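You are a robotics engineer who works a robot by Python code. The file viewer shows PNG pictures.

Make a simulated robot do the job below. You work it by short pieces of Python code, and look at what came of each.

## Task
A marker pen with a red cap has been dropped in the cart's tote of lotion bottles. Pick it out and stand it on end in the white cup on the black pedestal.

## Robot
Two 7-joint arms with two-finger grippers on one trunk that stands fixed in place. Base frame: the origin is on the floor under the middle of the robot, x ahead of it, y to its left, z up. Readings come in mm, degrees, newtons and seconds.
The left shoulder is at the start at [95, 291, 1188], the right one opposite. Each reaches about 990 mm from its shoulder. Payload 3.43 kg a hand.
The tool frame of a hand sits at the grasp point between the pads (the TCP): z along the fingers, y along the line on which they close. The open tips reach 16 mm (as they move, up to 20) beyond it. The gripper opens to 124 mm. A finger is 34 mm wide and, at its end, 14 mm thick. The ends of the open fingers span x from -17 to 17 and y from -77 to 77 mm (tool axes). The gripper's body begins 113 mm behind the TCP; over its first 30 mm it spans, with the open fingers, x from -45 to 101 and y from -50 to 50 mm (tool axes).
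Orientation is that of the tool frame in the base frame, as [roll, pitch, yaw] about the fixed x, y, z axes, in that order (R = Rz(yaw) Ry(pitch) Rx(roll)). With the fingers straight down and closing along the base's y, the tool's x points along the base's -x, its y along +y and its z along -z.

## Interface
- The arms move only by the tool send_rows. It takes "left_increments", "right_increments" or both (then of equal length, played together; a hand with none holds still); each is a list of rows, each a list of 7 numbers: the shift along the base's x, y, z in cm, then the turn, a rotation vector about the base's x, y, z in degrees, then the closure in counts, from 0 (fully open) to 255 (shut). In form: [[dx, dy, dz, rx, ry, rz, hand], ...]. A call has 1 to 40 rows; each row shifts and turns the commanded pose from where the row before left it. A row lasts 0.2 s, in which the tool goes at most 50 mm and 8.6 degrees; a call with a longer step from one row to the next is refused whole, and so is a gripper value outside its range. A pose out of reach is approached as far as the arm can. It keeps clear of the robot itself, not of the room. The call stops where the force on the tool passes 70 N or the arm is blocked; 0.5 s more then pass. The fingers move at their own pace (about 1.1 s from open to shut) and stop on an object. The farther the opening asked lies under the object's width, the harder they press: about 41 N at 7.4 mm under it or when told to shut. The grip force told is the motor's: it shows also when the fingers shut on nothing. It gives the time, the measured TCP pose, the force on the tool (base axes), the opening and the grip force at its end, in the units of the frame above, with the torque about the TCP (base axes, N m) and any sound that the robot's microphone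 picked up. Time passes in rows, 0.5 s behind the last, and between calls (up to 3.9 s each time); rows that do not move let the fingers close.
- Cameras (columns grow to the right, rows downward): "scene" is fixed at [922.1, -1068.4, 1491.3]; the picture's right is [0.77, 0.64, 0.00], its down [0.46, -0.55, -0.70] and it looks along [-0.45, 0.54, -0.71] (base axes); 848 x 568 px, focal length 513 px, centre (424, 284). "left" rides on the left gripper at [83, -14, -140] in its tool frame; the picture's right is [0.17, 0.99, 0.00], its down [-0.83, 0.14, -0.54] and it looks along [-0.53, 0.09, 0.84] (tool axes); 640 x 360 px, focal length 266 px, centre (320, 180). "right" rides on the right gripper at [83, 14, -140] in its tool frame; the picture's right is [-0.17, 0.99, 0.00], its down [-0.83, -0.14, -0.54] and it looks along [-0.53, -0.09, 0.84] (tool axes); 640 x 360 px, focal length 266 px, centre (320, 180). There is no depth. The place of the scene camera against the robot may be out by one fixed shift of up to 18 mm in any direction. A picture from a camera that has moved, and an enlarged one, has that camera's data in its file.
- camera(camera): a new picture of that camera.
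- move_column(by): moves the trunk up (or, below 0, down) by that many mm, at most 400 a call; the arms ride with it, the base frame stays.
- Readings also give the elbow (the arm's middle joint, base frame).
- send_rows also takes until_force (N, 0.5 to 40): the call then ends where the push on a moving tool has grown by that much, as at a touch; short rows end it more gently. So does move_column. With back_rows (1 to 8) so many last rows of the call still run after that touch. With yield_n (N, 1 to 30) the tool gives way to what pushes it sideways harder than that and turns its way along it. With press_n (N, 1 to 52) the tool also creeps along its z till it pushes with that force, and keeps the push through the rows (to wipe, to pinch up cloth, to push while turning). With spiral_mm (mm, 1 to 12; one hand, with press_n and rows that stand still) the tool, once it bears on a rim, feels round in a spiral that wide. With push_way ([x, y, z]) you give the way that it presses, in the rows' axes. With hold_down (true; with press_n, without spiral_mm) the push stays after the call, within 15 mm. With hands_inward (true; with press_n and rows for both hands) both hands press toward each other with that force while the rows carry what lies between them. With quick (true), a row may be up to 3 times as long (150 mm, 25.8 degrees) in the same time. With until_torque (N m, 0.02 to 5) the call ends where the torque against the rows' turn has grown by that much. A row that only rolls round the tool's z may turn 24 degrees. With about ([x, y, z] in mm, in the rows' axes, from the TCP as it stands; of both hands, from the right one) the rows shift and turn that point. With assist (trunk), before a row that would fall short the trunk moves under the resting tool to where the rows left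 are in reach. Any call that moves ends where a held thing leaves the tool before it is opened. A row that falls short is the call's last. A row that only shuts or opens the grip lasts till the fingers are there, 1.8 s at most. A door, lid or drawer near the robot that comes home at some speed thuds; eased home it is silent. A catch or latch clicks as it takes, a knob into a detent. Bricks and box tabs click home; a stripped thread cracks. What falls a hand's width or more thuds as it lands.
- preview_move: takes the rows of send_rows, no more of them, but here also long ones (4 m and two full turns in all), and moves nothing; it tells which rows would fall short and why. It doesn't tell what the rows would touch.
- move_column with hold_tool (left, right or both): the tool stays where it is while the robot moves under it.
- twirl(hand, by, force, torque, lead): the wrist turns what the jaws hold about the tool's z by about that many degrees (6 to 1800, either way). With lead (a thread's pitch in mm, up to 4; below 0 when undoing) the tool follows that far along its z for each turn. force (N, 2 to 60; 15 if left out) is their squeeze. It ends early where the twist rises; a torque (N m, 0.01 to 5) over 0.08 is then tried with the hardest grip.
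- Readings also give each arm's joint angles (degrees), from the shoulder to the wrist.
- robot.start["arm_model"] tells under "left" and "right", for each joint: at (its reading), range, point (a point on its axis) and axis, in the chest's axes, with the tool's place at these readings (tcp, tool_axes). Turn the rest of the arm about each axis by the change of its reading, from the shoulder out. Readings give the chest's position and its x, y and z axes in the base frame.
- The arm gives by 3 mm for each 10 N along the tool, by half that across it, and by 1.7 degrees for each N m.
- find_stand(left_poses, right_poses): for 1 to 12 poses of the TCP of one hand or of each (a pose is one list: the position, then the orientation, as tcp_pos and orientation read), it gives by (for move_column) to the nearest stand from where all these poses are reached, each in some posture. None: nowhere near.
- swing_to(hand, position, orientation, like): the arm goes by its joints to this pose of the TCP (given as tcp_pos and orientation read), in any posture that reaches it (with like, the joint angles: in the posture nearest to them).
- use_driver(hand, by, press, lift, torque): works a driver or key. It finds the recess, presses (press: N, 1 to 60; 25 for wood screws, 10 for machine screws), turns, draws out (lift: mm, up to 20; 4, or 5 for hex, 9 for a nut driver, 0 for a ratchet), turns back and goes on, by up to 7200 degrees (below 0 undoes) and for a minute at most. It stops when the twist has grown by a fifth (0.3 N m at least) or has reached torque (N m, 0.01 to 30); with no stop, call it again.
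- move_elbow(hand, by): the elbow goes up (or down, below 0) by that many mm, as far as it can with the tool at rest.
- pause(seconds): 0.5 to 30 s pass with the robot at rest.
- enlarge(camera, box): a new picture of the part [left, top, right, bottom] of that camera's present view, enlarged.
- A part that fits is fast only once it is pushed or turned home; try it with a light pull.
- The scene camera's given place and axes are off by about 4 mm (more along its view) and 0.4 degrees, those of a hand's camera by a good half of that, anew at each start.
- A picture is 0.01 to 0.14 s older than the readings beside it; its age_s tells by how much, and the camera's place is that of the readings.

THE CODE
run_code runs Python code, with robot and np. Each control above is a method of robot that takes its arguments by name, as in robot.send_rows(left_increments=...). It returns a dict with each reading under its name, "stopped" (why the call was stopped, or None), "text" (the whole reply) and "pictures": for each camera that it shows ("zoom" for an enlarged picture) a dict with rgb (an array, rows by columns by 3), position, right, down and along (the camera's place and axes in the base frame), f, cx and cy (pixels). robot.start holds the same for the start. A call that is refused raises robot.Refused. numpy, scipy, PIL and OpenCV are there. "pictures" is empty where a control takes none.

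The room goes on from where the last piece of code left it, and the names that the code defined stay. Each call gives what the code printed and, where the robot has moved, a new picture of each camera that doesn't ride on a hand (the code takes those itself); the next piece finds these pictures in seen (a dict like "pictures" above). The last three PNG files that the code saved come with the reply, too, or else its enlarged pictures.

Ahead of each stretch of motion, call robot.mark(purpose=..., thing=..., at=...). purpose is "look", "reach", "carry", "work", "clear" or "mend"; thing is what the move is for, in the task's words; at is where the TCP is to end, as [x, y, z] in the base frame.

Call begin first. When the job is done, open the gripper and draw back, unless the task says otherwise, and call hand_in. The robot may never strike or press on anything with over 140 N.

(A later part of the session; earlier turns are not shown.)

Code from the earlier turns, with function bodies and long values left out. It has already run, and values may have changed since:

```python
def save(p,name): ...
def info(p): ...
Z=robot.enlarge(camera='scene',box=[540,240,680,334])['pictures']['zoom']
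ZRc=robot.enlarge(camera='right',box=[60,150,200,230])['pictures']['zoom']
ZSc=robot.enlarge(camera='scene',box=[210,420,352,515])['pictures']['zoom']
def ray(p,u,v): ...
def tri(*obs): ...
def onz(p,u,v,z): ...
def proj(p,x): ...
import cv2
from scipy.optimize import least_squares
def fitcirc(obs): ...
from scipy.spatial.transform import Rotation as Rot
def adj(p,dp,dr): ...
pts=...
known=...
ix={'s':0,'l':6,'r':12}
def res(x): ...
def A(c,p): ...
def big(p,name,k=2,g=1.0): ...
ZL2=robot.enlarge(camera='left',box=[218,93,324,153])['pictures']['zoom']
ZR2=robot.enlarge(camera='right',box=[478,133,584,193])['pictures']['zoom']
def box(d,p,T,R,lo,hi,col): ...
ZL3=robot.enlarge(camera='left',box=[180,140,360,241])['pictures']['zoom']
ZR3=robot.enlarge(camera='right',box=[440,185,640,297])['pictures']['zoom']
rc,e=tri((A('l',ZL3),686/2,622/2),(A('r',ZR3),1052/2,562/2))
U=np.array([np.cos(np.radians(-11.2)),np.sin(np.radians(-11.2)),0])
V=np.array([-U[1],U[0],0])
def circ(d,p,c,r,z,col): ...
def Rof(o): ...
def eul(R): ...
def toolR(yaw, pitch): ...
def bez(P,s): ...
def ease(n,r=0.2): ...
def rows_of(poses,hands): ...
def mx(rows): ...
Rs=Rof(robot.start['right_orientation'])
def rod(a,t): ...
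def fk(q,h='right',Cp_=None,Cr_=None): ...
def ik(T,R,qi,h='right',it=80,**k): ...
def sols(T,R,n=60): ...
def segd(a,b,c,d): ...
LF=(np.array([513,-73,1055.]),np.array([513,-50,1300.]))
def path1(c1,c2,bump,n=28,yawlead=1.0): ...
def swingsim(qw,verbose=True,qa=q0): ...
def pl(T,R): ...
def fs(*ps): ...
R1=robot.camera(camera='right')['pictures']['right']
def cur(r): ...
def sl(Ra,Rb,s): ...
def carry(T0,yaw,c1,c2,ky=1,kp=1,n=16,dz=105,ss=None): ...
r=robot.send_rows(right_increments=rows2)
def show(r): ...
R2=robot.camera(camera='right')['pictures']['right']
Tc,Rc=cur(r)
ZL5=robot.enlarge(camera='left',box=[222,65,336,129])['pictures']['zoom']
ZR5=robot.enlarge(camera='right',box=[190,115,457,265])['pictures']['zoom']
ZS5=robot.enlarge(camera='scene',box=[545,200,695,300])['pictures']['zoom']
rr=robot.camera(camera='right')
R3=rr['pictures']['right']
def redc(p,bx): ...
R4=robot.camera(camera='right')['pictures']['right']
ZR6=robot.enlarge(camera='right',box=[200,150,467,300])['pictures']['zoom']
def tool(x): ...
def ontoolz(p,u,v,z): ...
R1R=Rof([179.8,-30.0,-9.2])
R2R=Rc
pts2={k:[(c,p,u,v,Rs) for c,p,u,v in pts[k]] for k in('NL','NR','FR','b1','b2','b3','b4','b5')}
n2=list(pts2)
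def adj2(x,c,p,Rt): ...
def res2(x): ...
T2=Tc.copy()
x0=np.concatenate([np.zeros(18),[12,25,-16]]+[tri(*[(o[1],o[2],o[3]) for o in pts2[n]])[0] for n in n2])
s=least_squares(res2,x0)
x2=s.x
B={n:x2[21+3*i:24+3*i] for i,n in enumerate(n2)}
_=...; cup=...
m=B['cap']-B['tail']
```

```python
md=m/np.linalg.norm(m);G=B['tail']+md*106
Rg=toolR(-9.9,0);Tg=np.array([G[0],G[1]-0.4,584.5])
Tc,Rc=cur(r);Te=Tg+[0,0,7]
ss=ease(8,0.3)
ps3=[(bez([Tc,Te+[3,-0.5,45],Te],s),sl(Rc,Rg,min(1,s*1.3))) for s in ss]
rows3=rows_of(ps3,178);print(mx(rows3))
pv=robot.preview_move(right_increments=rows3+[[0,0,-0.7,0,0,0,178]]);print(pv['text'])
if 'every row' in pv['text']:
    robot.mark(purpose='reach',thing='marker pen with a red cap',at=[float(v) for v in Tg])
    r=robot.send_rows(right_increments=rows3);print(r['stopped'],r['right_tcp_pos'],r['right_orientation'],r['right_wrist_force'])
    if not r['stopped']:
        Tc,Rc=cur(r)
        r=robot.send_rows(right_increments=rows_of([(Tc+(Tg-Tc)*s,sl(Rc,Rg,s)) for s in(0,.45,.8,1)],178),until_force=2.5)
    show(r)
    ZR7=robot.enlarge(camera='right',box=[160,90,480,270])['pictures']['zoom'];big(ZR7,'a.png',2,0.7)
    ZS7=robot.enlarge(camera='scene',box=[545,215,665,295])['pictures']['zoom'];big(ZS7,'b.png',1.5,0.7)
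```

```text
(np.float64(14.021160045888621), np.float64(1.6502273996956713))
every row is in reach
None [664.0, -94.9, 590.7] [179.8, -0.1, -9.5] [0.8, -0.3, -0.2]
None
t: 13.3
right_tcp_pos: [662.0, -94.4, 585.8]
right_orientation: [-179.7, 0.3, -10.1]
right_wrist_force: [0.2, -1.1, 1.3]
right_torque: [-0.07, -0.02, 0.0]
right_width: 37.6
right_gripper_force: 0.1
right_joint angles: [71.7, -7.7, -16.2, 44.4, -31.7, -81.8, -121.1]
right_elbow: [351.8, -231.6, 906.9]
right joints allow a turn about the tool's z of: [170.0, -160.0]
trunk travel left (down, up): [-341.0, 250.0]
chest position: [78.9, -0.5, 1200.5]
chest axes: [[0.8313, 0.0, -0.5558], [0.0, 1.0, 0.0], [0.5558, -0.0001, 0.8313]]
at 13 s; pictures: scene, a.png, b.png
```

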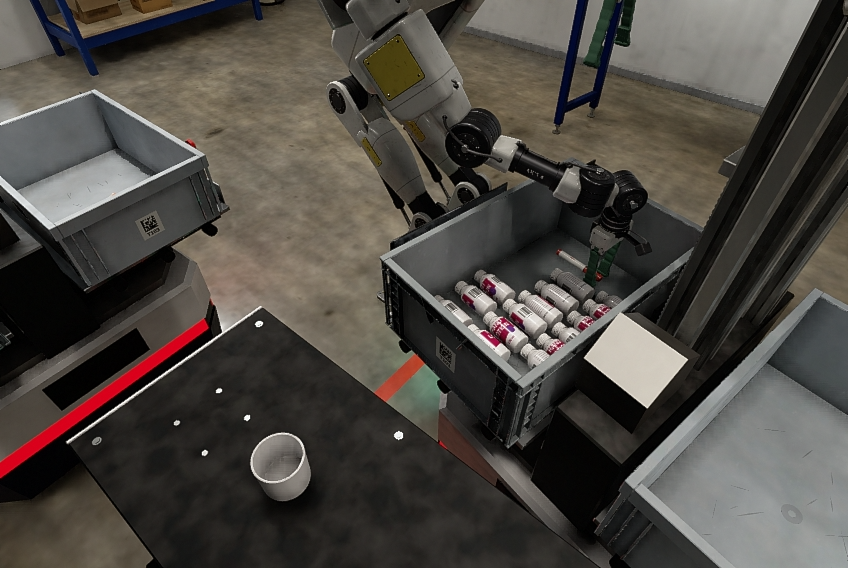

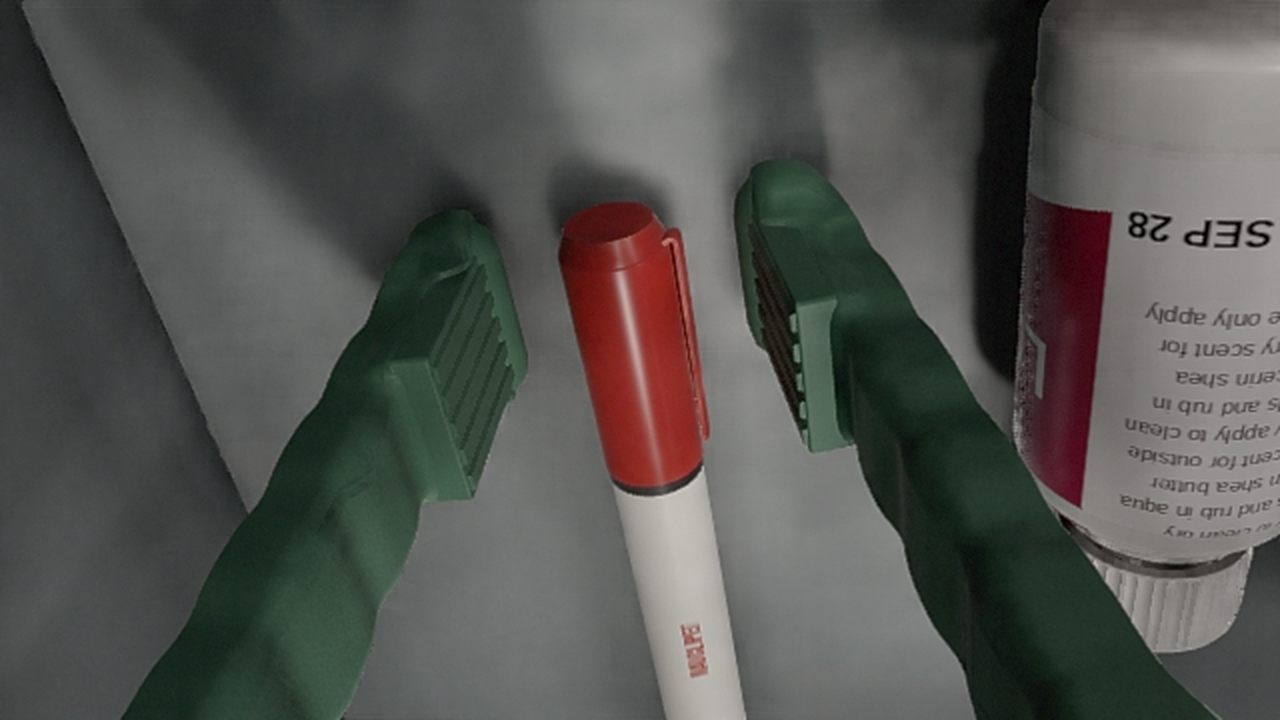

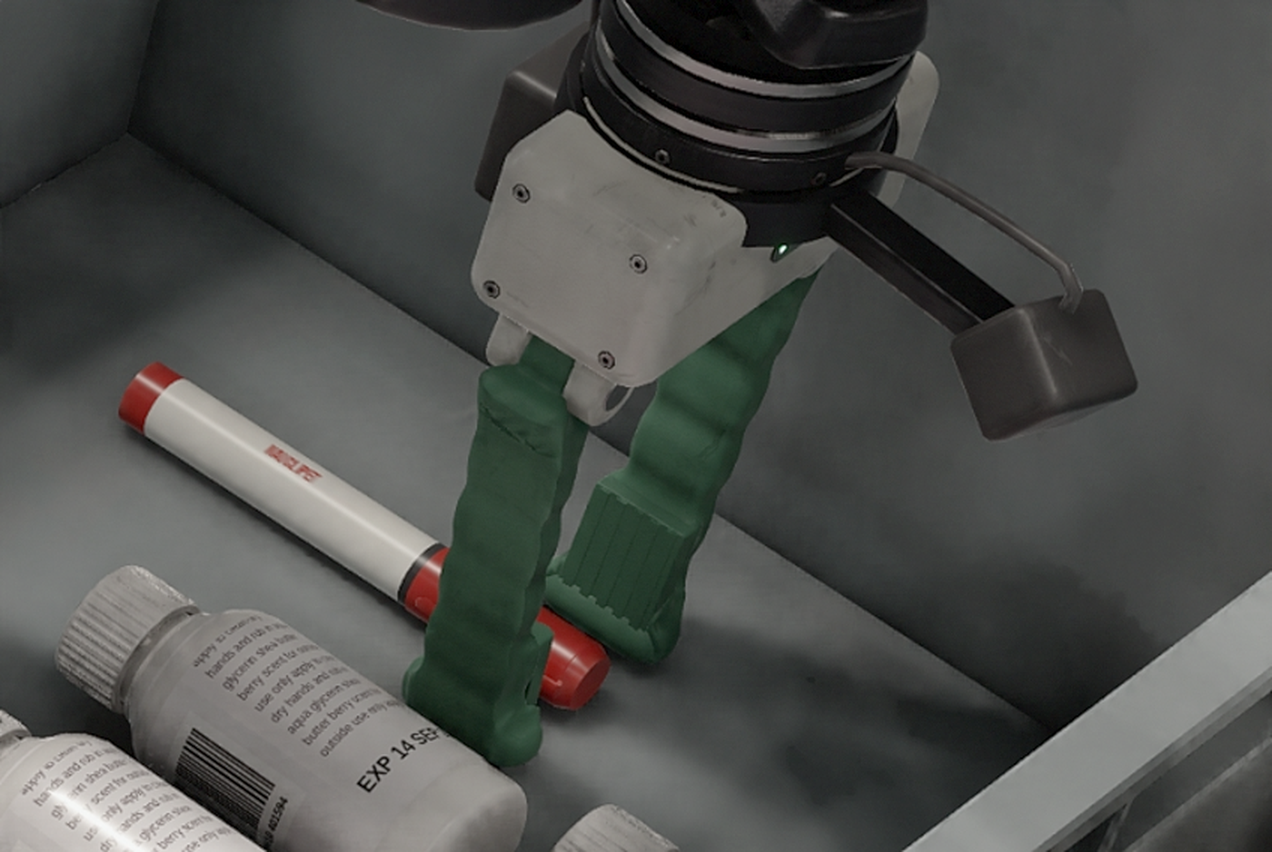

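```python
Tc,Rc=cur(r)
def AR(p):return adj2(x2,'r',p,Rc)
def AS(p):return adj2(x2,'s',p,None)
c1,e=tri((AR(ZR7),607/2,222/2),(AS(ZS7),593/1.5,683/1.5));print(c1,e,tool(c1))
t1=onz(AS(ZS7),140/1.5,392/1.5,572.7);print(t1,tool(t1))
ZR8=robot.enlarge(camera='right',box=[160,90,480,270])['pictures']['zoom']
print(redc(ZR7,[260,80,380,270]),redc(ZR8,[260,80,380,270]))
```

```text
[674.5 -94.6 572.4] [0.1, 0.1] [12.4 -1.9 13.3]
[541.  -74.  572.7] [-122.6    1.2   13.7]
(np.float64(320.91312244589074), np.float64(176.9096412895414), 6607) (np.float64(320.6038263428992), np.float64(175.70434142752023), 6795)
at 13 s; pictures: 112_zoom.png
```

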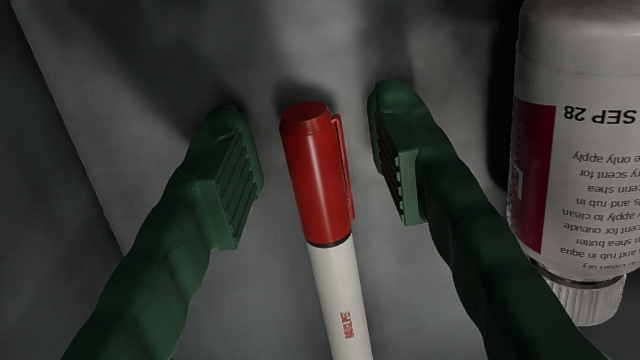

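```python
Tg=c1-md*26;Tg[2]=584.3
robot.mark(purpose='reach',thing='marker pen with a red cap',at=[float(v) for v in Tg])
d=(Tg-Tc)/10
r=robot.send_rows(right_increments=[[*map(float,d*k),0,0,0,178] for k in(.33,.34,.33)],until_force=3)
show(r);Tc,Rc=cur(r)
ZR9=robot.enlarge(camera='right',box=[160,90,480,270])['pictures']['zoom'];big(ZR9,'a.png',2,0.7)
a=np.asarray(ZR9['rgb']).astype(int);mk=(a[...,0]-a[...,1]>25);mk[:,:250]=0;mk[:,380:]=0
mk=cv2.morphologyEx(mk.astype(np.uint8),cv2.MORPH_OPEN,np.ones((3,3),np.uint8))
top=np.nonzero(mk)[0].min();pc=proj(AR(ZR9),c1);print(top,pc)
if abs(top+8-pc[1])<9:
    r=robot.send_rows(right_increments=[[0,0,0,0,0,0,232],[0,0,0,0,0,0,232]]);show(r);Tc,Rc=cur(r)
    ZR10=robot.enlarge(camera='right',box=[120,90,520,315])['pictures']['zoom'];big(ZR10,'b.png',2,0.7)
    ZS10=robot.enlarge(camera='scene',box=[535,215,655,295])['pictures']['zoom'];big(ZS10,'c.png',1.5,0.7)
```

```text
stopped in row 2 (right hand): the force on the tool changed by as much as was asked; the commanded pose now lies on the row's line, as far along as the tool got
t: 14.2
right_tcp_pos: [661.5, -94.1, 585.7]
right_orientation: [-179.8, 0.3, -10.1]
right_wrist_force: [1.0, -1.0, 2.9]
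right_torque: [-0.08, -0.01, 0.03]
right_width: 37.6
right_gripper_force: 0.3
right_joint angles: [71.7, -7.7, -16.3, 44.5, -31.8, -81.8, -120.8]
right_elbow: [351.8, -231.6, 906.9]
right joints allow a turn about the tool's z of: [170.0, -160.0]
trunk travel left (down, up): [-341.0, 250.0]
chest position: [78.9, -0.4, 1200.5]
chest axes: [[0.8314, 0.0, -0.5557], [0.0, 1.0, 0.0], [0.5557, 0.0, 0.8314]]
stopped in row 2 (right hand): the force on the tool changed by as much as was asked; the commanded pose now lies on the row's line, as far along as the tool got
100 [303.59579424 109.7029492 ]
None
t: 15.4
right_tcp_pos: [662.5, -93.2, 584.9]
right_orientation: [-179.8, 0.3, -10.1]
right_wrist_force: [0.4, 0.3, 0.4]
right_mean force: [0.03, -0.24, 0.47]
right_torque: [-0.01, -0.02, 0.0]
right_width: 17.0
right_gripper_force: 24.0
right_joint angles: [71.7, -7.7, -16.5, 44.3, -31.7, -81.6, -120.8]
right_elbow: [352.8, -232.3, 907.9]
right joints allow a turn about the tool's z of: [170.0, -160.0]
trunk travel left (down, up): [-341.0, 250.0]
chest position: [79.0, -0.4, 1200.5]
chest axes: [[0.8313, 0.0, -0.5558], [0.0, 1.0, 0.0], [0.5558, 0.0, 0.8313]]
at 15 s; pictures: scene, a.png, b.png, c.png
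```

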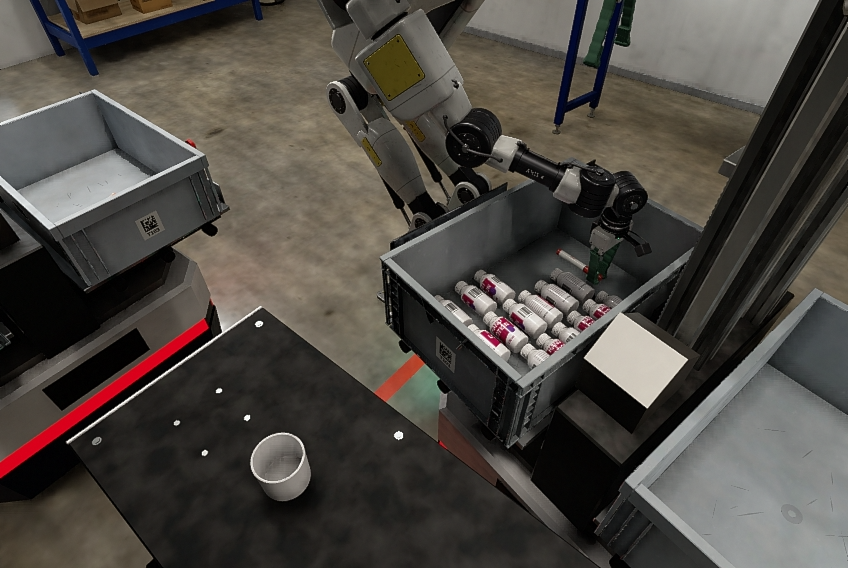

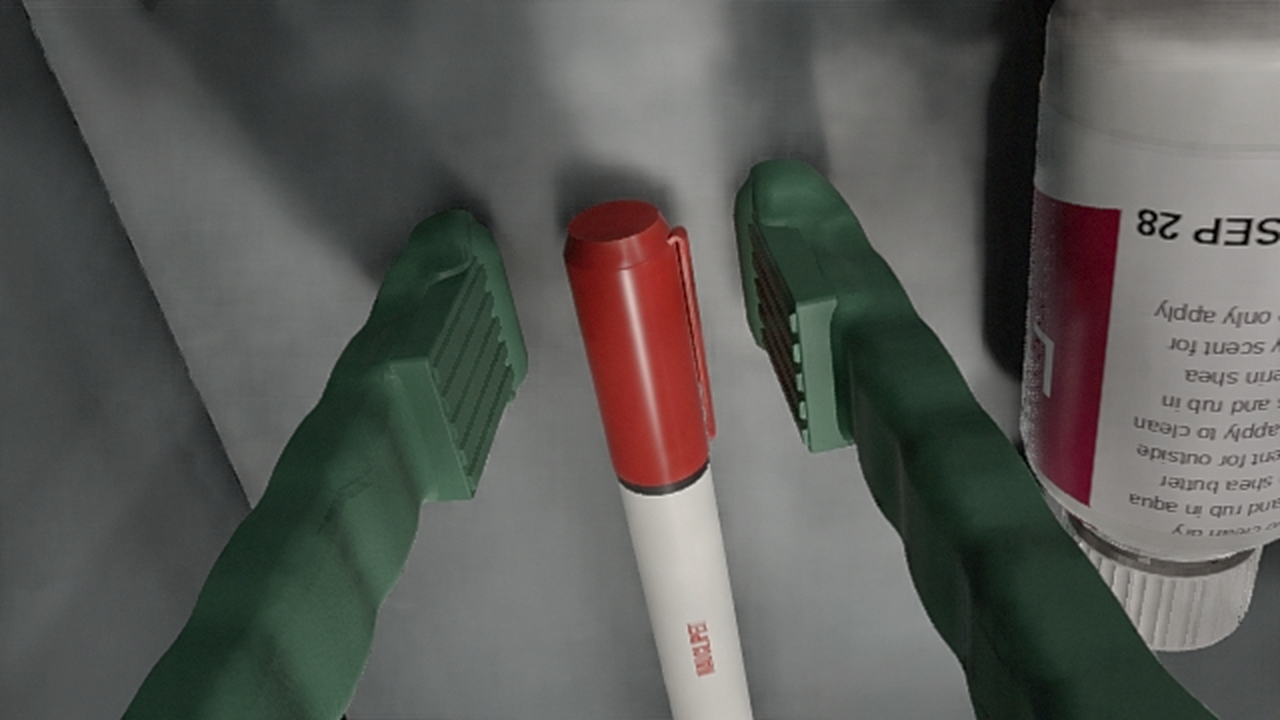

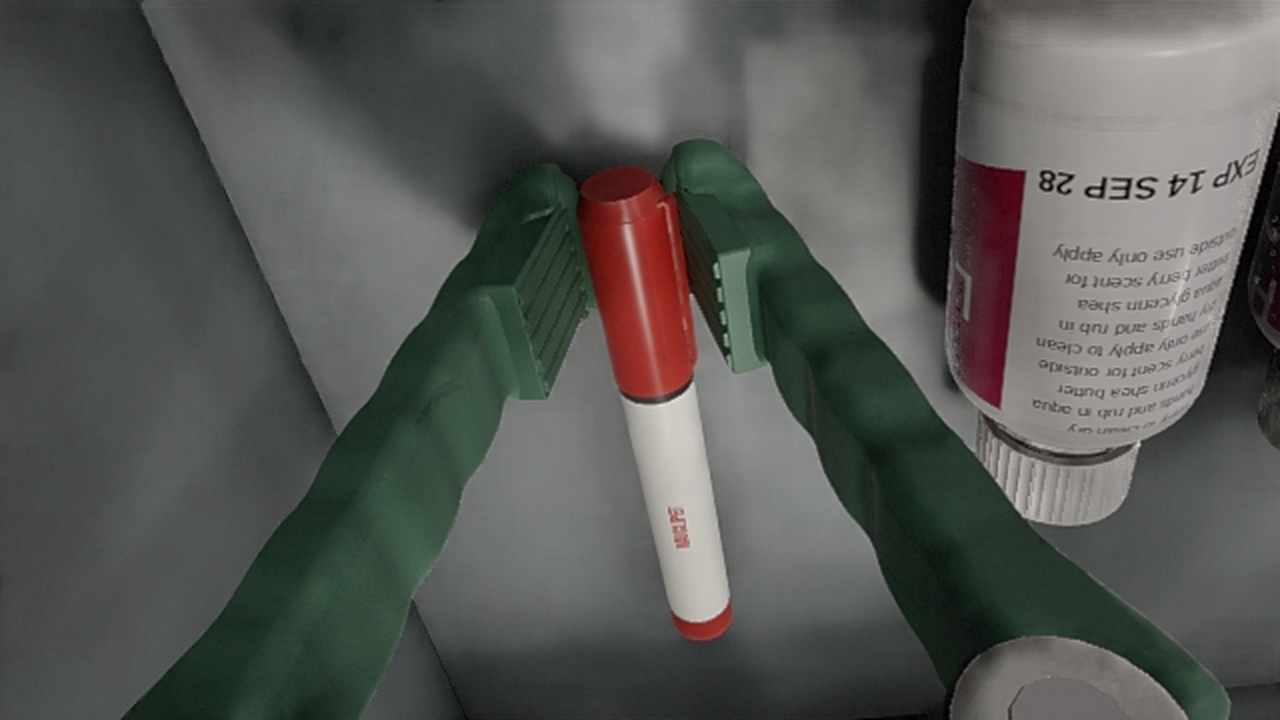

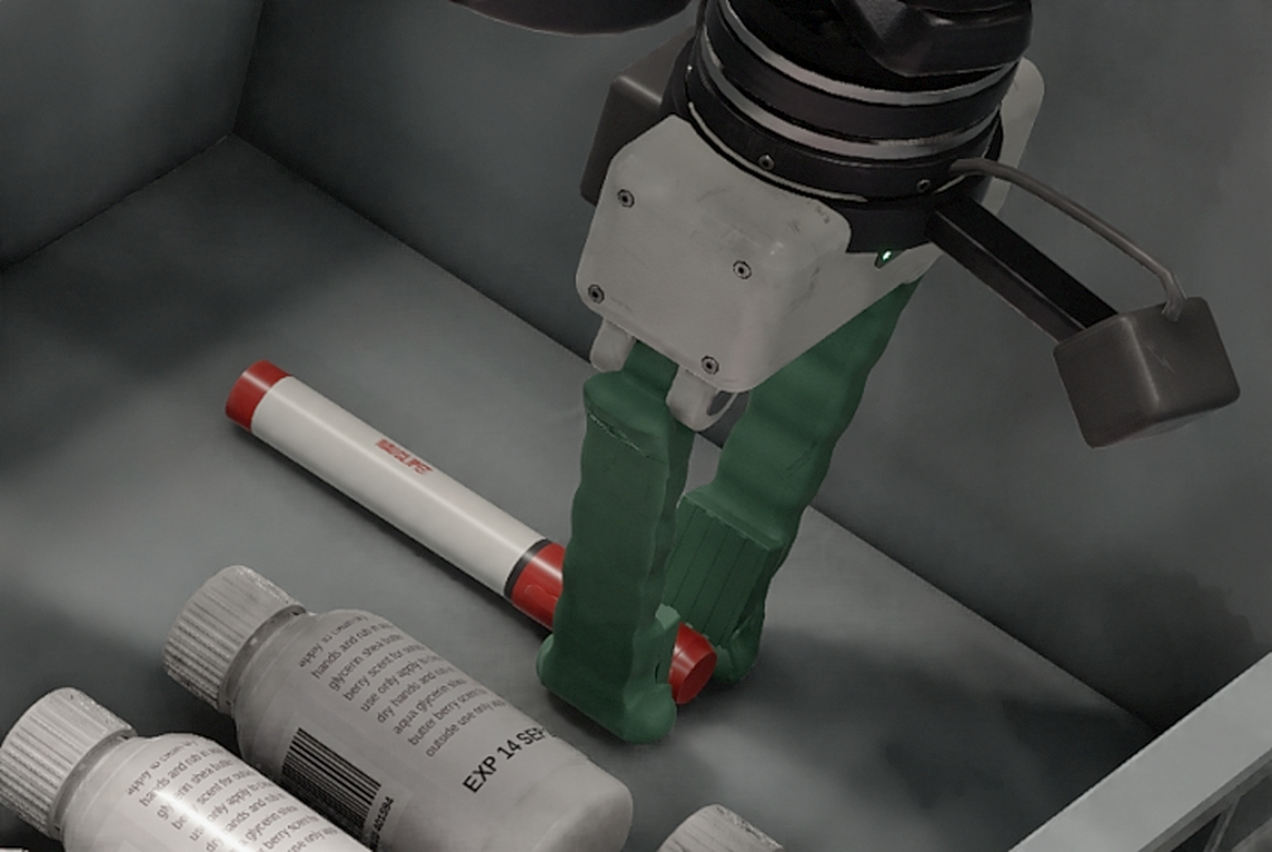

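```python
Tc,Rc=cur(r)
c1,e=tri((AR(ZR10),617/2,184/2),(AS(ZS10),698/1.5,678/1.5));print(tool(c1),e)
t1,e=tri((AR(ZR10),702/2,619/2),(AS(ZS10),246/1.5,391/1.5));print(tool(t1),e)
TL=np.array([-123.5,0,12.3])
def carry2(yaw,c2,n=30,ky=2,kp=1.3,top=897):
    Rp=toolR(yaw,90);Ta=np.array([cup[0],cup[1],top])-Rp.as_matrix()[:,2]*12.3
    CP=[Tc,Tc+[0,0,170],[690,-230,900],c2,Ta+[30,130,25],Ta]
    sg=np.linspace(0,1,401);X=np.array([bez(CP,s) for s in sg])
    def ori(s):
        w=np.clip((s-0.06)/0.94,0,1);w=w*w/(w+0.12)*1.12
        return sl(Rc,toolR(-10.1,0),min(1,5*w))*toolR(-10.1,0).inv()*toolR(-10.1+(yaw+10.1)*(1-max(0,1-w)**ky),90*(1-max(0,1-w)**kp))
    ds=np.linalg.norm(np.diff(X,axis=0),axis=1);L=np.concatenate([[0],np.cumsum(ds)])
    ss=np.interp(ease(n,0.3)*L[-1],L,sg)
    return [(bez(CP,s),ori(s)) for s in ss],Ta,Rp
for yaw in(-68,-72,-76,-80):
    ps,Ta,Rp=carry2(yaw,[690,-520,950]);rw=rows_of(ps,232)
    print(yaw,np.round(mx(rw),1),robot.preview_move(right_increments=rw+[[0,0,-1.3,0,0,0,232]]*8)['text'][:160])
ps,Ta,Rp=carry2(-76,[690,-520,950]);q=np.array(r['right_joint angles'])
for T,R in ps:
    q,e=ik(T,R,q);t,rm,P,Ax=fk(q);tl=T+R.apply(TL);cam=T+R.apply([110,14,-150])
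    print(np.round(T),'u',round((T-rc)@U),'tail u,v,z',round((tl-rc)@U),round((tl-rc)@V),round(tl[2]),'cam u',round((cam-rc)@U),np.round(q),round(e,3),'elb',np.round(P[3]),'dL',round(min(segd(P[3],P[4],*LF),segd(P[5],t,*LF))))
```

```text
[11.7  0.4 10.1] [0.2, 0.2]
[-124.8    0.    13.9] [1.1, 1.1]
-68 [43.5  7.3] every row is in reach
-72 [43.4  7.5] every row is in reach
-76 [43.4  7.7] every row is in reach
-80 [43.4  7.9] every row is in reach
[662. -93. 585.] u -169 tail u,v,z -292 -84 573 cam u -58 [  72.   -8.  -16.   44.  -32.  -81. -121.] 0.0 elb [ 354. -231.  909.] dL 217
[663. -93. 589.] u -169 tail u,v,z -292 -84 577 cam u -58 [  72.   -8.  -16.   45.  -32.  -82. -121.] 0.0 elb [ 353. -231.  908.] dL 216
[663. -94. 600.] u -168 tail u,v,z -292 -84 588 cam u -57 [  71.   -8.  -15.   47.  -33.  -85. -120.] 0.0 elb [ 351. -230.  906.] dL 213
[663. -95. 618.] u -168 tail u,v,z -291 -86 607 cam u -57 [  70.   -9.  -12.   51.  -35.  -89. -120.] 0.0 elb [ 348. -228.  904.] dL 208
[ 664. -100.  643.] u -166 tail u,v,z -290 -90 631 cam u -55 [  70.   -9.   -9.   56.  -38.  -94. -120.] 0.0 elb [ 344. -223.  901.] dL 199
[ 665. -109.  672.] u -163 tail u,v,z -286 -94 656 cam u -58 [  68.  -10.   -6.   63.  -39.  -99. -118.] 0.0 elb [ 335. -219.  895.] dL 190
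[ 667. -124.  704.] u -159 tail u,v,z -280 -100 681 cam u -64 [  66.  -10.   -5.   72.  -39. -103. -116.] 0.0 elb [ 324. -219.  886.] dL 176
[ 669. -145.  737.] u -152 tail u,v,z -270 -111 703 cam u -74 [  64.   -9.   -5.   80.  -39. -107. -113.] 0.0 elb [ 315. -225.  879.] dL 150
[ 670. -173.  768.] u -145 tail u,v,z -257 -128 724 cam u -85 [  63.   -7.   -7.   88.  -38. -109. -109.] 0.0 elb [ 310. -239.  872.] dL 132
[ 671. -206.  796.] u -138 tail u,v,z -242 -151 741 cam u -97 [  63.   -4.   -9.   94.  -38. -111. -104.] 0.0 elb [ 309. -261.  869.] dL 125
[ 671. -242.  820.] u -131 tail u,v,z -226 -180 755 cam u -108 [  63.    0.  -10.   99.  -37. -113. -100.] 0.0 elb [ 309. -286.  867.] dL 127
[ 670. -280.  841.] u -125 tail u,v,z -211 -213 767 cam u -118 [  63.    4.  -12.  102.  -37. -114.  -96.] 0.0 elb [ 309. -314.  868.] dL 138
[ 667. -320.  859.] u -120 tail u,v,z -196 -250 776 cam u -127 [  63.   10.  -14.  105.  -35. -115.  -94.] 0.0 elb [ 308. -351.  872.] dL 153
[ 663. -361.  873.] u -116 tail u,v,z -183 -290 784 cam u -135 [  63.   17.  -18.  108.  -30. -115.  -93.] 0.0 elb [ 305. -394.  881.] dL 173
[ 658. -402.  885.] u -113 tail u,v,z -171 -332 789 cam u -143 [  63.   22.  -18.  109.  -30. -115.  -89.] 0.0 elb [ 298. -426.  890.] dL 195
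[ 652. -444.  895.] u -110 tail u,v,z -161 -377 794 cam u -150 [  63.   27.  -18.  110.  -31. -114.  -86.] 0.0 elb [ 289. -458.  900.] dL 220
[ 645. -486.  903.] u -109 tail u,v,z -152 -422 797 cam u -156 [  62.   33.  -19.  110.  -32. -113.  -82.] 0.0 elb [ 278. -490.  913.] dL 246
[ 637. -528.  909.] u -109 tail u,v,z -145 -469 799 cam u -162 [  61.   38.  -20.  110.  -33. -111.  -78.] 0.0 elb [ 264. -521.  928.] dL 275
[ 628. -570.  914.] u -110 tail u,v,z -139 -517 800 cam u -167 [  60.   44.  -21.  110.  -34. -109.  -73.] 0.0 elb [ 249. -551.  948.] dL 306
[ 618. -612.  917.] u -112 tail u,v,z -135 -565 800 cam u -173 [  59.   50.  -23.  108.  -35. -106.  -68.] 0.0 elb [ 233. -579.  971.] dL 339
[ 607. -654.  918.] u -114 tail u,v,z -133 -614 799 cam u -179 [  59.   56.  -26.  107.  -35. -103.  -62.] 0.0 elb [ 219. -604.  998.] dL 373
[ 595. -696.  919.] u -118 tail u,v,z -132 -663 798 cam u -185 [  61.   62.  -32.  104.  -36. -100.  -55.] 0.0 elb [ 207. -625. 1029.] dL 409
[ 583. -738.  918.] u -122 tail u,v,z -132 -712 795 cam u -191 [ 65.  68. -42. 101. -38. -97. -46.] 0.0 elb [ 201. -641. 1063.] dL 446
[ 570. -778.  916.] u -126 tail u,v,z -133 -759 792 cam u -197 [ 76.  73. -58.  97. -40. -93. -36.] 0.0 elb [ 202. -651. 1097.] dL 483
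[ 558. -815.  913.] u -131 tail u,v,z -134 -804 789 cam u -203 [ 94.  75. -83.  93. -40. -90. -27.] 0.0 elb [ 209. -655. 1128.] dL 520
[ 547. -848.  910.] u -136 tail u,v,z -136 -844 786 cam u -209 [ 111.   75. -108.   89.  -37.  -87.  -23.] 0.0 elb [ 219. -655. 1151.] dL 554
[ 537. -877.  906.] u -139 tail u,v,z -137 -879 782 cam u -214 [ 121.   74. -124.   85.  -32.  -84.  -20.] 0.0 elb [ 227. -653. 1164.] dL 578
[ 530. -901.  903.] u -142 tail u,v,z -138 -907 779 cam u -217 [ 124.   72. -134.   82.  -28.  -82.  -19.] 0.0 elb [ 235. -651. 1169.] dL 596
[ 525. -918.  900.] u -143 tail u,v,z -139 -927 776 cam u -219 [ 125.   71. -139.   79.  -26.  -80.  -18.] 0.0 elb [ 240. -649. 1169.] dL 608
[ 522. -929.  898.] u -144 tail u,v,z -139 -940 774 cam u -220 [ 126.   71. -141.   77.  -24.  -79.  -17.] 0.0 elb [ 243. -648. 1169.] dL 614
[ 521. -933.  897.] u -144 tail u,v,z -139 -944 774 cam u -221 [ 126.   70. -141.   76.  -24.  -78.  -17.] 0.0 elb [ 244. -647. 1169.] dL 616
at 15 s; pictures: scene
```

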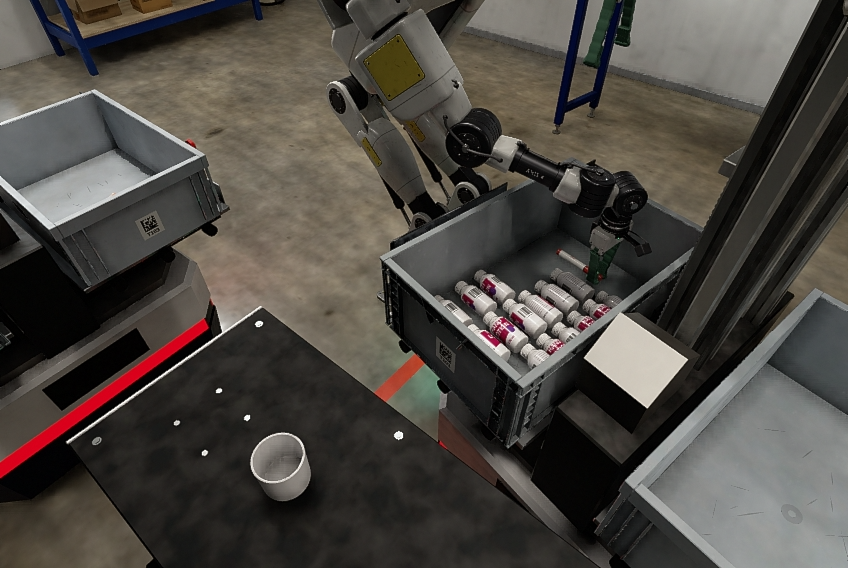

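```python
def carry2(yaw,c2,n=32,ky=1.8,kp=1.4,top=897):
    Rp=toolR(yaw,90);Ta=np.array([cup[0],cup[1],top])-Rp.as_matrix()[:,2]*12.3
    CP=[Tc,Tc+[0,0,160],[705,-260,900],c2,Ta+[30,130,40],Ta]
    sg=np.linspace(0,1,401);X=np.array([bez(CP,s) for s in sg])
    def ori(s):
        w=np.clip((s-0.06)/0.94,0,1);w=w*w/(w+0.12)*1.12
        return sl(Rc,toolR(-10.1,0),min(1,5*w))*toolR(-10.1,0).inv()*toolR(-10.1+(yaw+10.1)*(1-max(0,1-w)**ky),90*(1-max(0,1-w)**kp))
    ds=np.linalg.norm(np.diff(X,axis=0),axis=1);L=np.concatenate([[0],np.cumsum(ds)])
    ss=np.interp(ease(n,0.3)*L[-1],L,sg)
    return [(bez(CP,s),ori(s)) for s in ss],Ta,Rp
ps,Ta,Rp=carry2(-73,[690,-520,1000]);rw=rows_of(ps,232)
pv=robot.preview_move(right_increments=rw+[[0,0,-1.3,0,0,0,232]]*8)['text'];print(pv,mx(rw))
q=np.array(r['right_joint angles']);dl=[];zc=[]
for T,R in ps:
    q,e=ik(T,R,q);t,rm,P,Ax=fk(q);tl=T+R.apply(TL)
    dl.append(min(segd(P[3],P[4],*LF),segd(P[5],t,*LF)))
    if -640<(tl-rc)@V<-510:zc.append(tl[2])
print(min(dl),zc)
if 'every row' in pv and min(dl)>118 and min(zc)>808:
    robot.mark(purpose='carry',thing='marker pen with a red cap, to the white cup',at=[float(Ta[0]),float(Ta[1]),801.0])
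    r=robot.send_rows(right_increments=rw);show(r);Tc,Rc=cur(r)
    ZR11=robot.enlarge(camera='right',box=[100,112,540,360])['pictures']['zoom'];big(ZR11,'a.png',2,0.7)
    ZS11=robot.enlarge(camera='scene',box=[160,350,385,501])['pictures']['zoom'];big(ZS11,'b.png',1.5,0.7)
```

```text
every row is in reach (np.float64(41.031571021229595), np.float64(6.733413046929555))
130.31130507639807 [np.float64(818.484059962497), np.float64(819.2837667731612), np.float64(818.763217280917)]
None
t: 23.3
right_tcp_pos: [520.3, -932.2, 895.4]
right_orientation: [97.5, -89.8, 9.3]
right_wrist_force: [-0.4, 0.6, -0.6]
right_torque: [-0.02, 0.01, -0.01]
right_width: 17.0
right_gripper_force: 24.1
right_joint angles: [125.7, 74.1, -144.7, 78.7, 2.4, -77.7, -39.6]
right_elbow: [218.7, -656.0, 1166.8]
right joints allow a turn about the tool's z of: [360.0, -140.0]
trunk travel left (down, up): [-341.0, 250.0]
chest position: [79.0, -0.6, 1200.1]
chest axes: [[0.8311, 0.0001, -0.5561], [0.0, 1.0, 0.0001], [0.5561, -0.0001, 0.8311]]
at 23 s; pictures: scene, a.png, b.png
```

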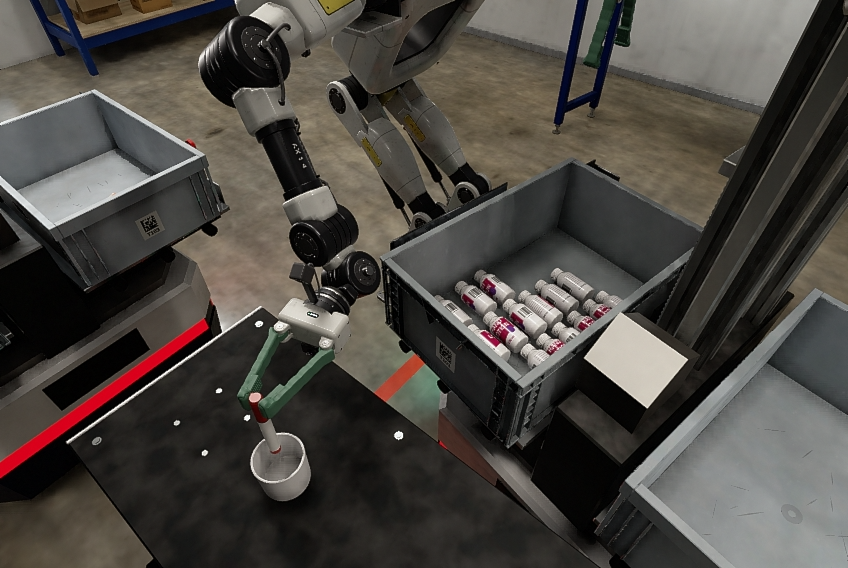

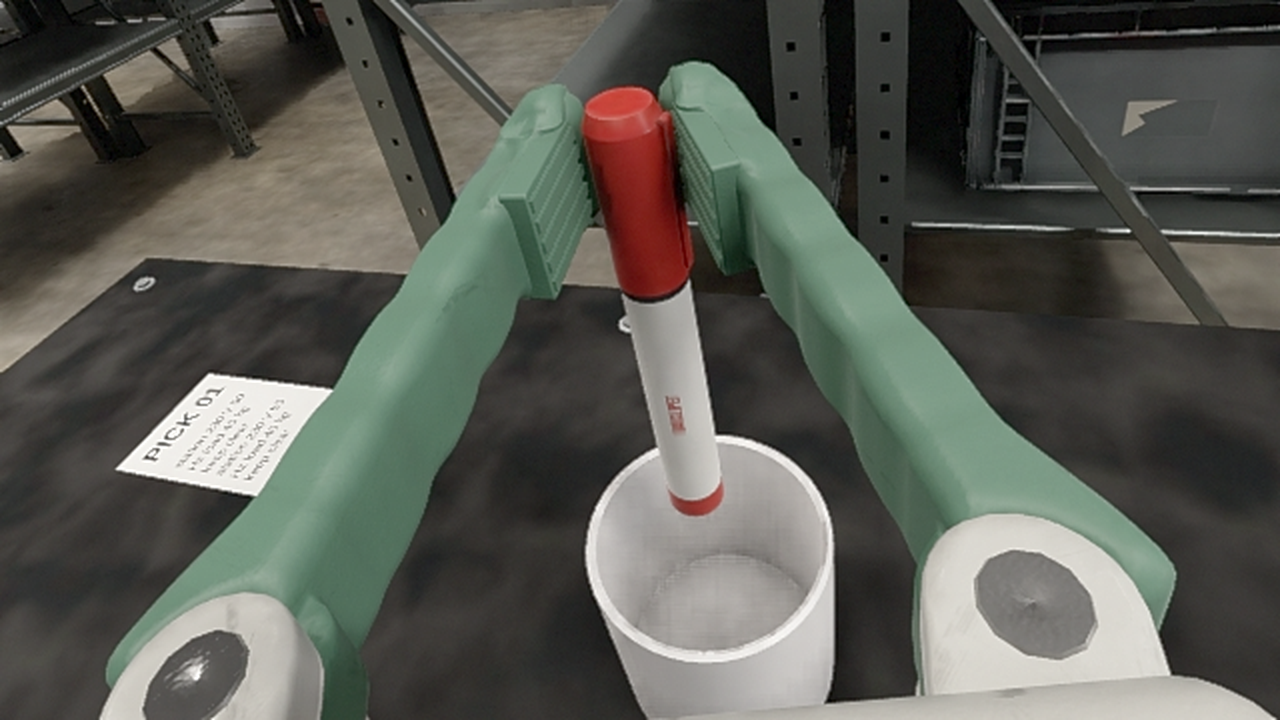

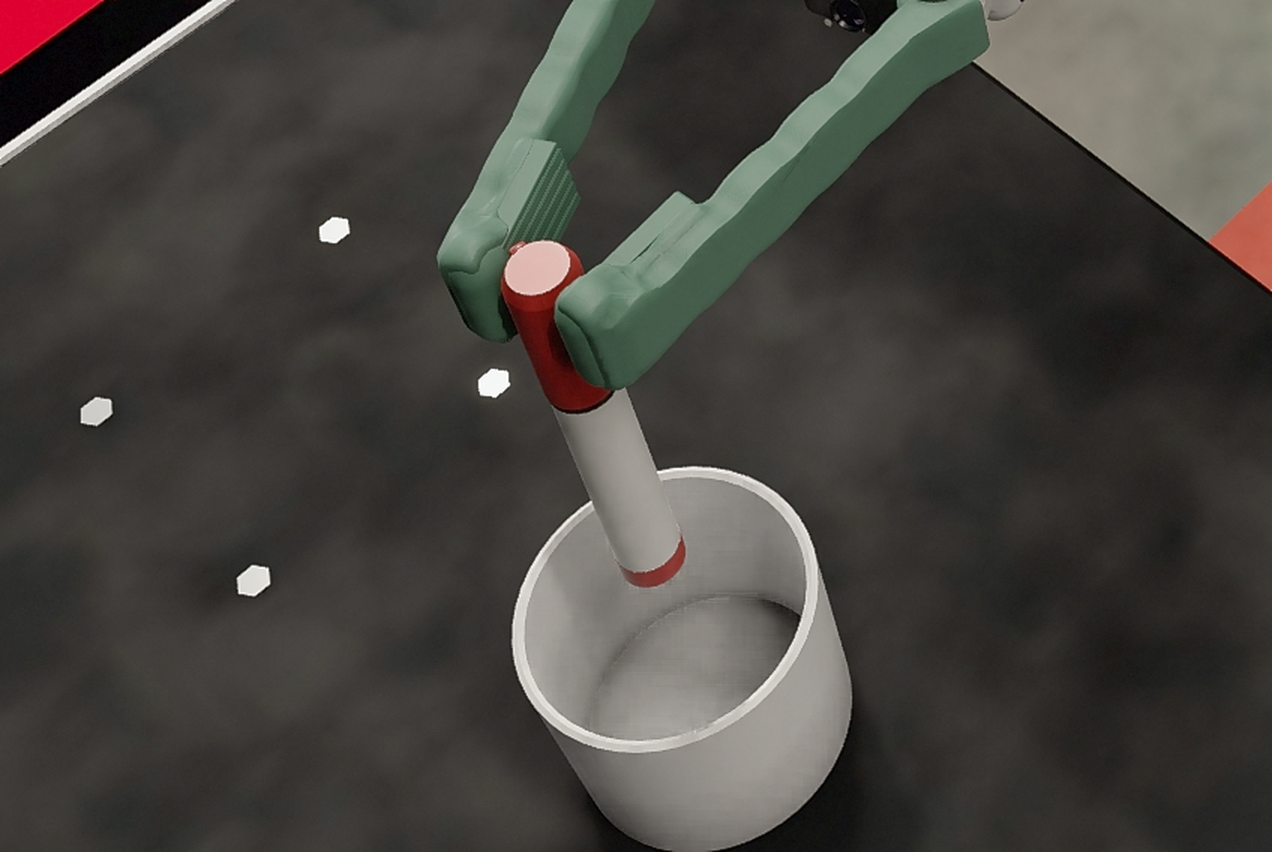

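```python
pr,psn=AR(ZR11),AS(ZS11)
c1,e=tri((pr,619/2,104/2),(psn,537/1.5,268/1.5));print('cap',c1,tool(c1),e)
# axis from silhouette mid-planes
def midplane(p,k,a1,a2,b1,b2):
    d1=ray(p,a1[0]/k,a1[1]/k)[1]+ray(p,a2[0]/k,a2[1]/k)[1];d2=ray(p,b1[0]/k,b1[1]/k)[1]+ray(p,b2[0]/k,b2[1]/k)[1]
    n=np.cross(d1,d2);return n/np.linalg.norm(n)
n1=midplane(pr,2,(619,104),(619,104),(669,490),(722,481));n2_=midplane(psn,1.5,(537,268),(537,268),(618,561),(681,534))
ax=np.cross(n1,n2_);ax/=np.linalg.norm(ax)*np.sign(ax[2]);print('axis',ax,np.degrees(np.arccos(ax[2])),Rc.inv().apply(ax),n1@n2_)
ft,_=fitcirc([(pr,[(671/2,499/2),(697/2,516/2),(724/2,493/2)]),(psn,[(626/1.5,578/1.5),(648/1.5,587/1.5),(685/1.5,552/1.5)])]);print('foot',ft,_)
cup2,_=fitcirc([(pr,[(585/2,553/2),(700/2,662/2),(834/2,540/2),(735/2,436/2)]),(psn,[(512/1.5,642/1.5),(635/1.5,752/1.5),(818/1.5,578/1.5),(697/1.5,466/1.5)])]);print('rim',cup2,_)
for p,k,P in((pr,2,[(660,587),(690,562),(730,555),(770,565),(800,590)]),(psn,1.5,[(595,695),(630,638),(680,606),(735,596),(795,611)])):
    for z in(672,676,680):print(z,[round(float(np.linalg.norm(onz(p,u/k,v/k,z)[:2]-cup2[:2])),1) for u,v in P])
```

```text
cap [ 522.9 -940.6  907.1] [11.7 -0.   8.8] [0.6, 0.6]
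axis [-0.00846633  0.01971112  0.99976987] 1.2292284330907786 [ 0.99974573  0.0058678  -0.02177239] -0.6727586498049696
foot [ 523.78586953 -943.31393503  771.01106081    8.37591434] [-0.3 -0.3  0.3 -0.4  0.3  0.5]
rim [ 524.1094727  -945.14254074  747.13436736   40.4152301 ] [ 0.1 -0.1  0.7  0.3 -0.7 -0.1  0.1 -0.4]
672 [38.5, 40.2, 39.6, 38.8, 37.3]
676 [36.3, 37.7, 37.1, 36.8, 35.9]
680 [34.3, 35.2, 34.6, 34.7, 34.6]
672 [38.0, 39.7, 39.4, 38.4, 37.4]
676 [36.4, 37.5, 37.2, 36.4, 36.2]
680 [34.7, 35.4, 35.0, 34.5, 35.0]
at 23 s; pictures: none, as the robot has not moved
```

```python
foot=ft[:3];rv=np.cross(ax,[0,0,1.]);goal=np.array([cup2[0],cup2[1]+1,686.0])
ps=[]
for s in ease(8,0.35):
    Q=Rot.from_rotvec(rv*s);ps.append((foot+(goal-foot)*s+Q.apply(Tc-foot),Q*Rc))
rw=rows_of(ps,232);slow=[[0,0,-0.1,0,0,0,232]]*14
pv=robot.preview_move(right_increments=rw+slow)['text'];print(pv)
if 'every row' in pv:
    robot.mark(purpose='carry',thing='marker pen with a red cap, into the white cup',at=[float(v) for v in ps[-1][0]-[0,0,6]])
    r=robot.send_rows(right_increments=rw);print(r['stopped'],r['right_tcp_pos'],r['right_wrist_force'])
    if not r['stopped'] and r['right_wrist_force'][2]<2:
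        r=robot.send_rows(right_increments=slow,until_force=2.0)
    show(r);Tc,Rc=cur(r)
    ZR12=robot.enlarge(camera='right',box=[100,112,540,360])['pictures']['zoom'];big(ZR12,'a.png',2,0.8)
    ZS12=robot.enlarge(camera='scene',box=[195,395,365,509])['pictures']['zoom'];big(ZS12,'b.png',1.5,0.7)
```

```text
every row is in reach
None [520.9, -936.0, 811.9] [0.4, -0.5, -0.5]
stopped in row 8 (right hand): the force on the tool changed by as much as was asked; the commanded pose now lies on the row's line, as far along as the tool got
t: 27.5
right_tcp_pos: [520.3, -935.5, 805.0]
right_orientation: [171.5, -88.8, -64.5]
right_wrist_force: [-0.2, 0.4, 0.1]
right_torque: [0.02, 0.0, 0.03]
right_width: 17.0
right_gripper_force: 24.1
right_joint angles: [99.1, 66.7, -125.5, 64.4, 2.0, -73.7, -33.2]
right_elbow: [246.2, -634.2, 1097.5]
right joints allow a turn about the tool's z of: [360.0, -180.0]
trunk travel left (down, up): [-340.0, 250.0]
chest position: [78.9, 1.2, 1199.9]
chest axes: [[0.831, 0.0, -0.5563], [0.0, 1.0, -0.0001], [0.5563, 0.0001, 0.831]]
stopped in row 8 (right hand): the force on the tool changed by as much as was asked; the commanded pose now lies on the row's line, as far along as the tool got
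at 27 s; pictures: scene, a.png, b.png
```

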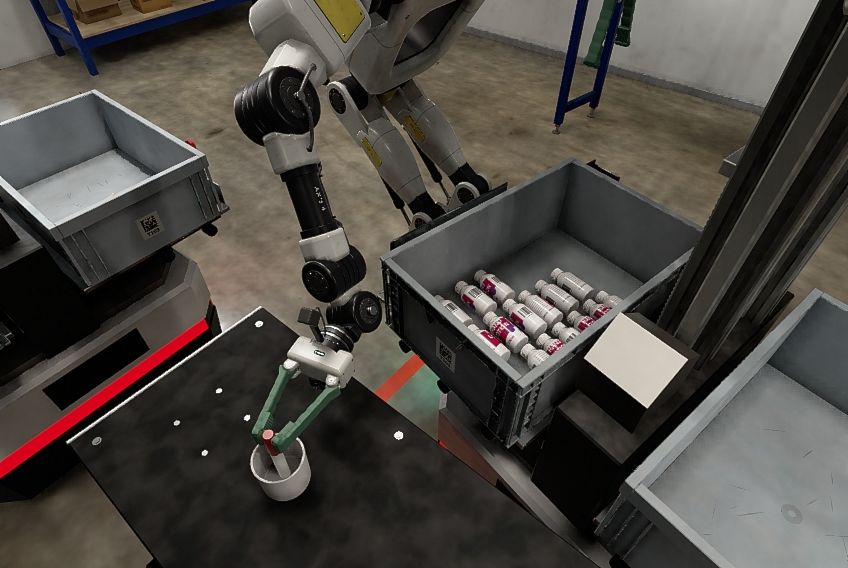

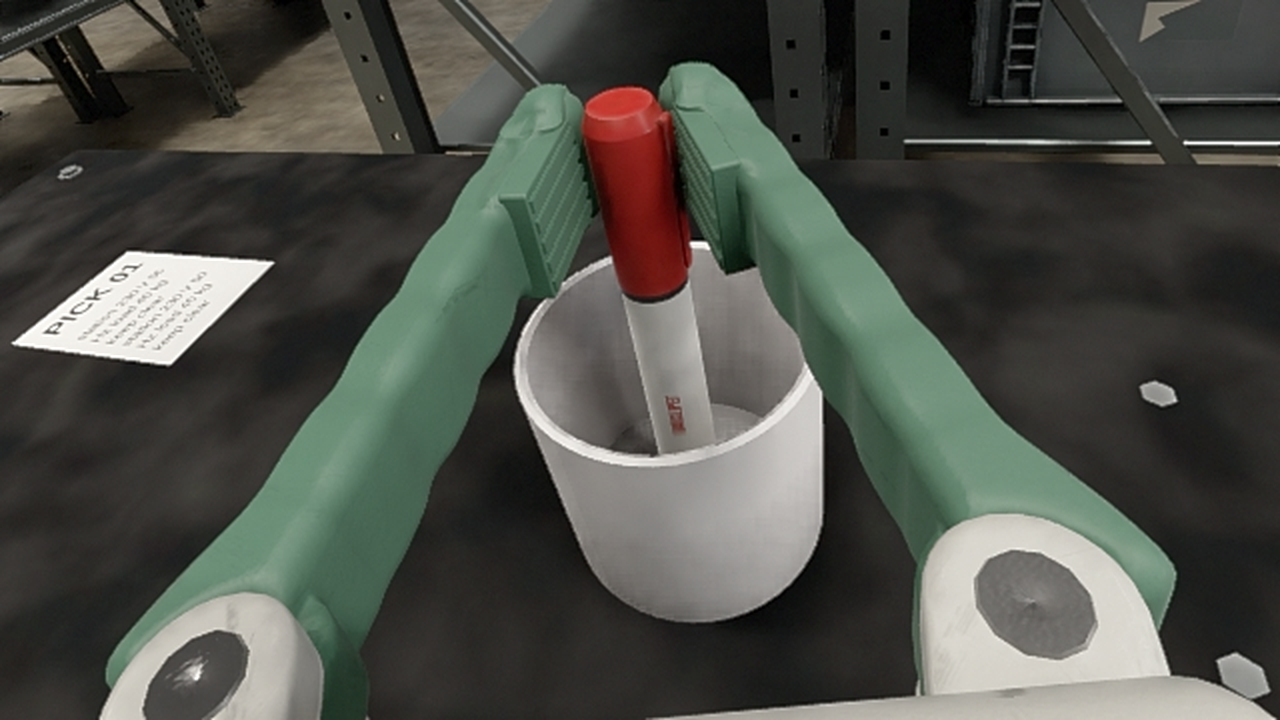

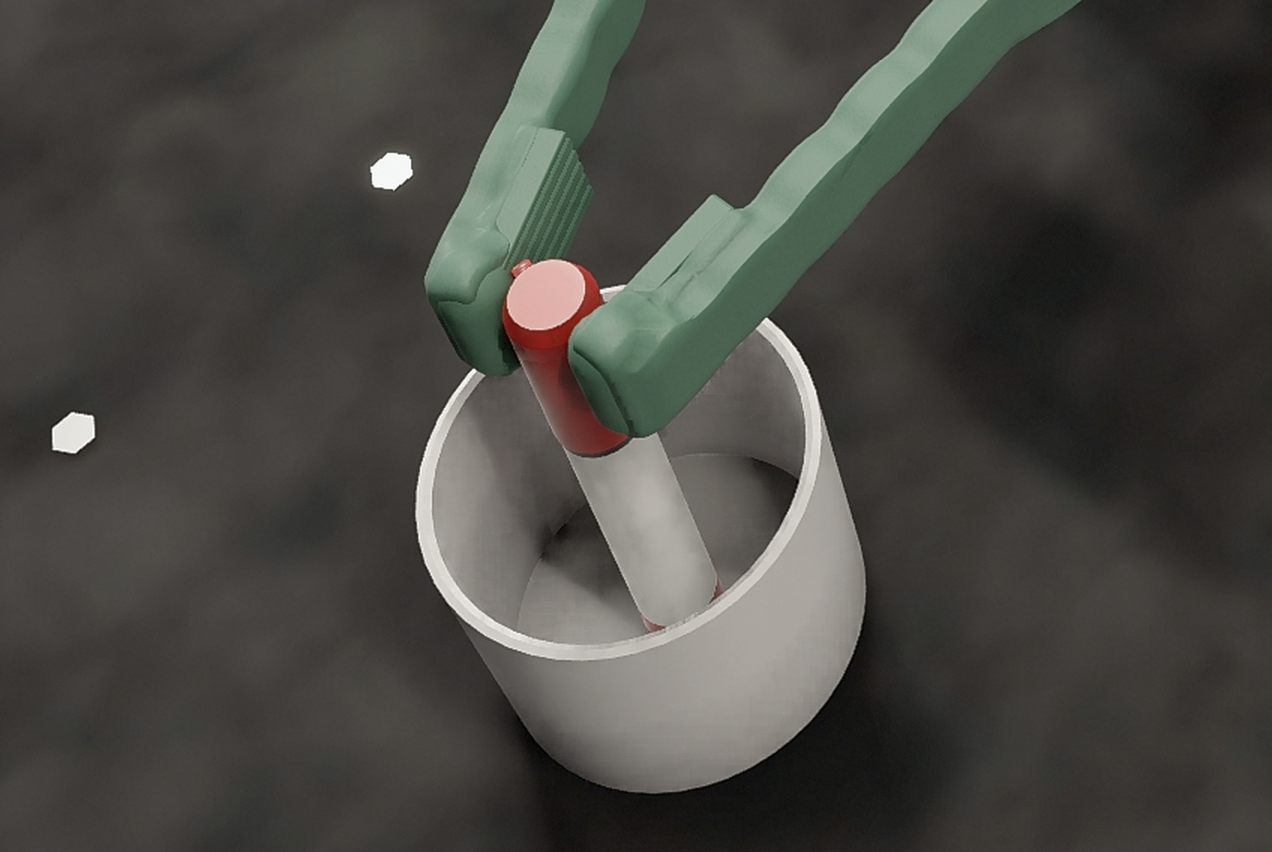

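```python
zt=Rc.as_matrix()[:,2];Tend=Tc-zt*75+[0,0,110]
ps=[(bez([Tc,Tc-zt*45+[0,0,25],Tend],s),Rc) for s in ease(9,0.35)]
rw=[[0,0,0,0,0,0,h] for h in(222,212,190,160)]+rows_of(ps,[140,120]+[110]*7)
pv=robot.preview_move(right_increments=rw)['text'];print(pv)
if 'every row' in pv:
    robot.mark(purpose='clear',thing='marker pen standing in the white cup',at=[float(v) for v in Tend])
    r=robot.send_rows(right_increments=rw);show(r);Tc,Rc=cur(r)
    ZR13=robot.enlarge(camera='right',box=[170,180,490,360])['pictures']['zoom'];big(ZR13,'a.png',2,0.8)
    ZS13=robot.enlarge(camera='scene',box=[195,395,365,509])['pictures']['zoom'];big(ZS13,'b.png',1.5,0.7)
```

```text
every row is in reach
None
t: 30.9
right_tcp_pos: [498.3, -865.6, 916.5]
right_orientation: [159.9, -88.7, -52.9]
right_wrist_force: [-0.4, -0.8, 0.7]
right_torque: [-0.02, -0.01, -0.01]
right_width: 70.7
right_gripper_force: 0.1
right_joint angles: [122.6, 76.0, -147.5, 91.1, 58.9, -87.6, -90.7]
right_elbow: [204.8, -659.7, 1157.9]
right joints allow a turn about the tool's z of: [290.0, -80.0]
trunk travel left (down, up): [-340.0, 250.0]
chest position: [80.1, -0.4, 1197.0]
chest axes: [[0.8305, 0.0, -0.557], [0.0, 1.0, 0.0001], [0.557, -0.0001, 0.8305]]
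at 31 s; pictures: scene, a.png, b.png
```

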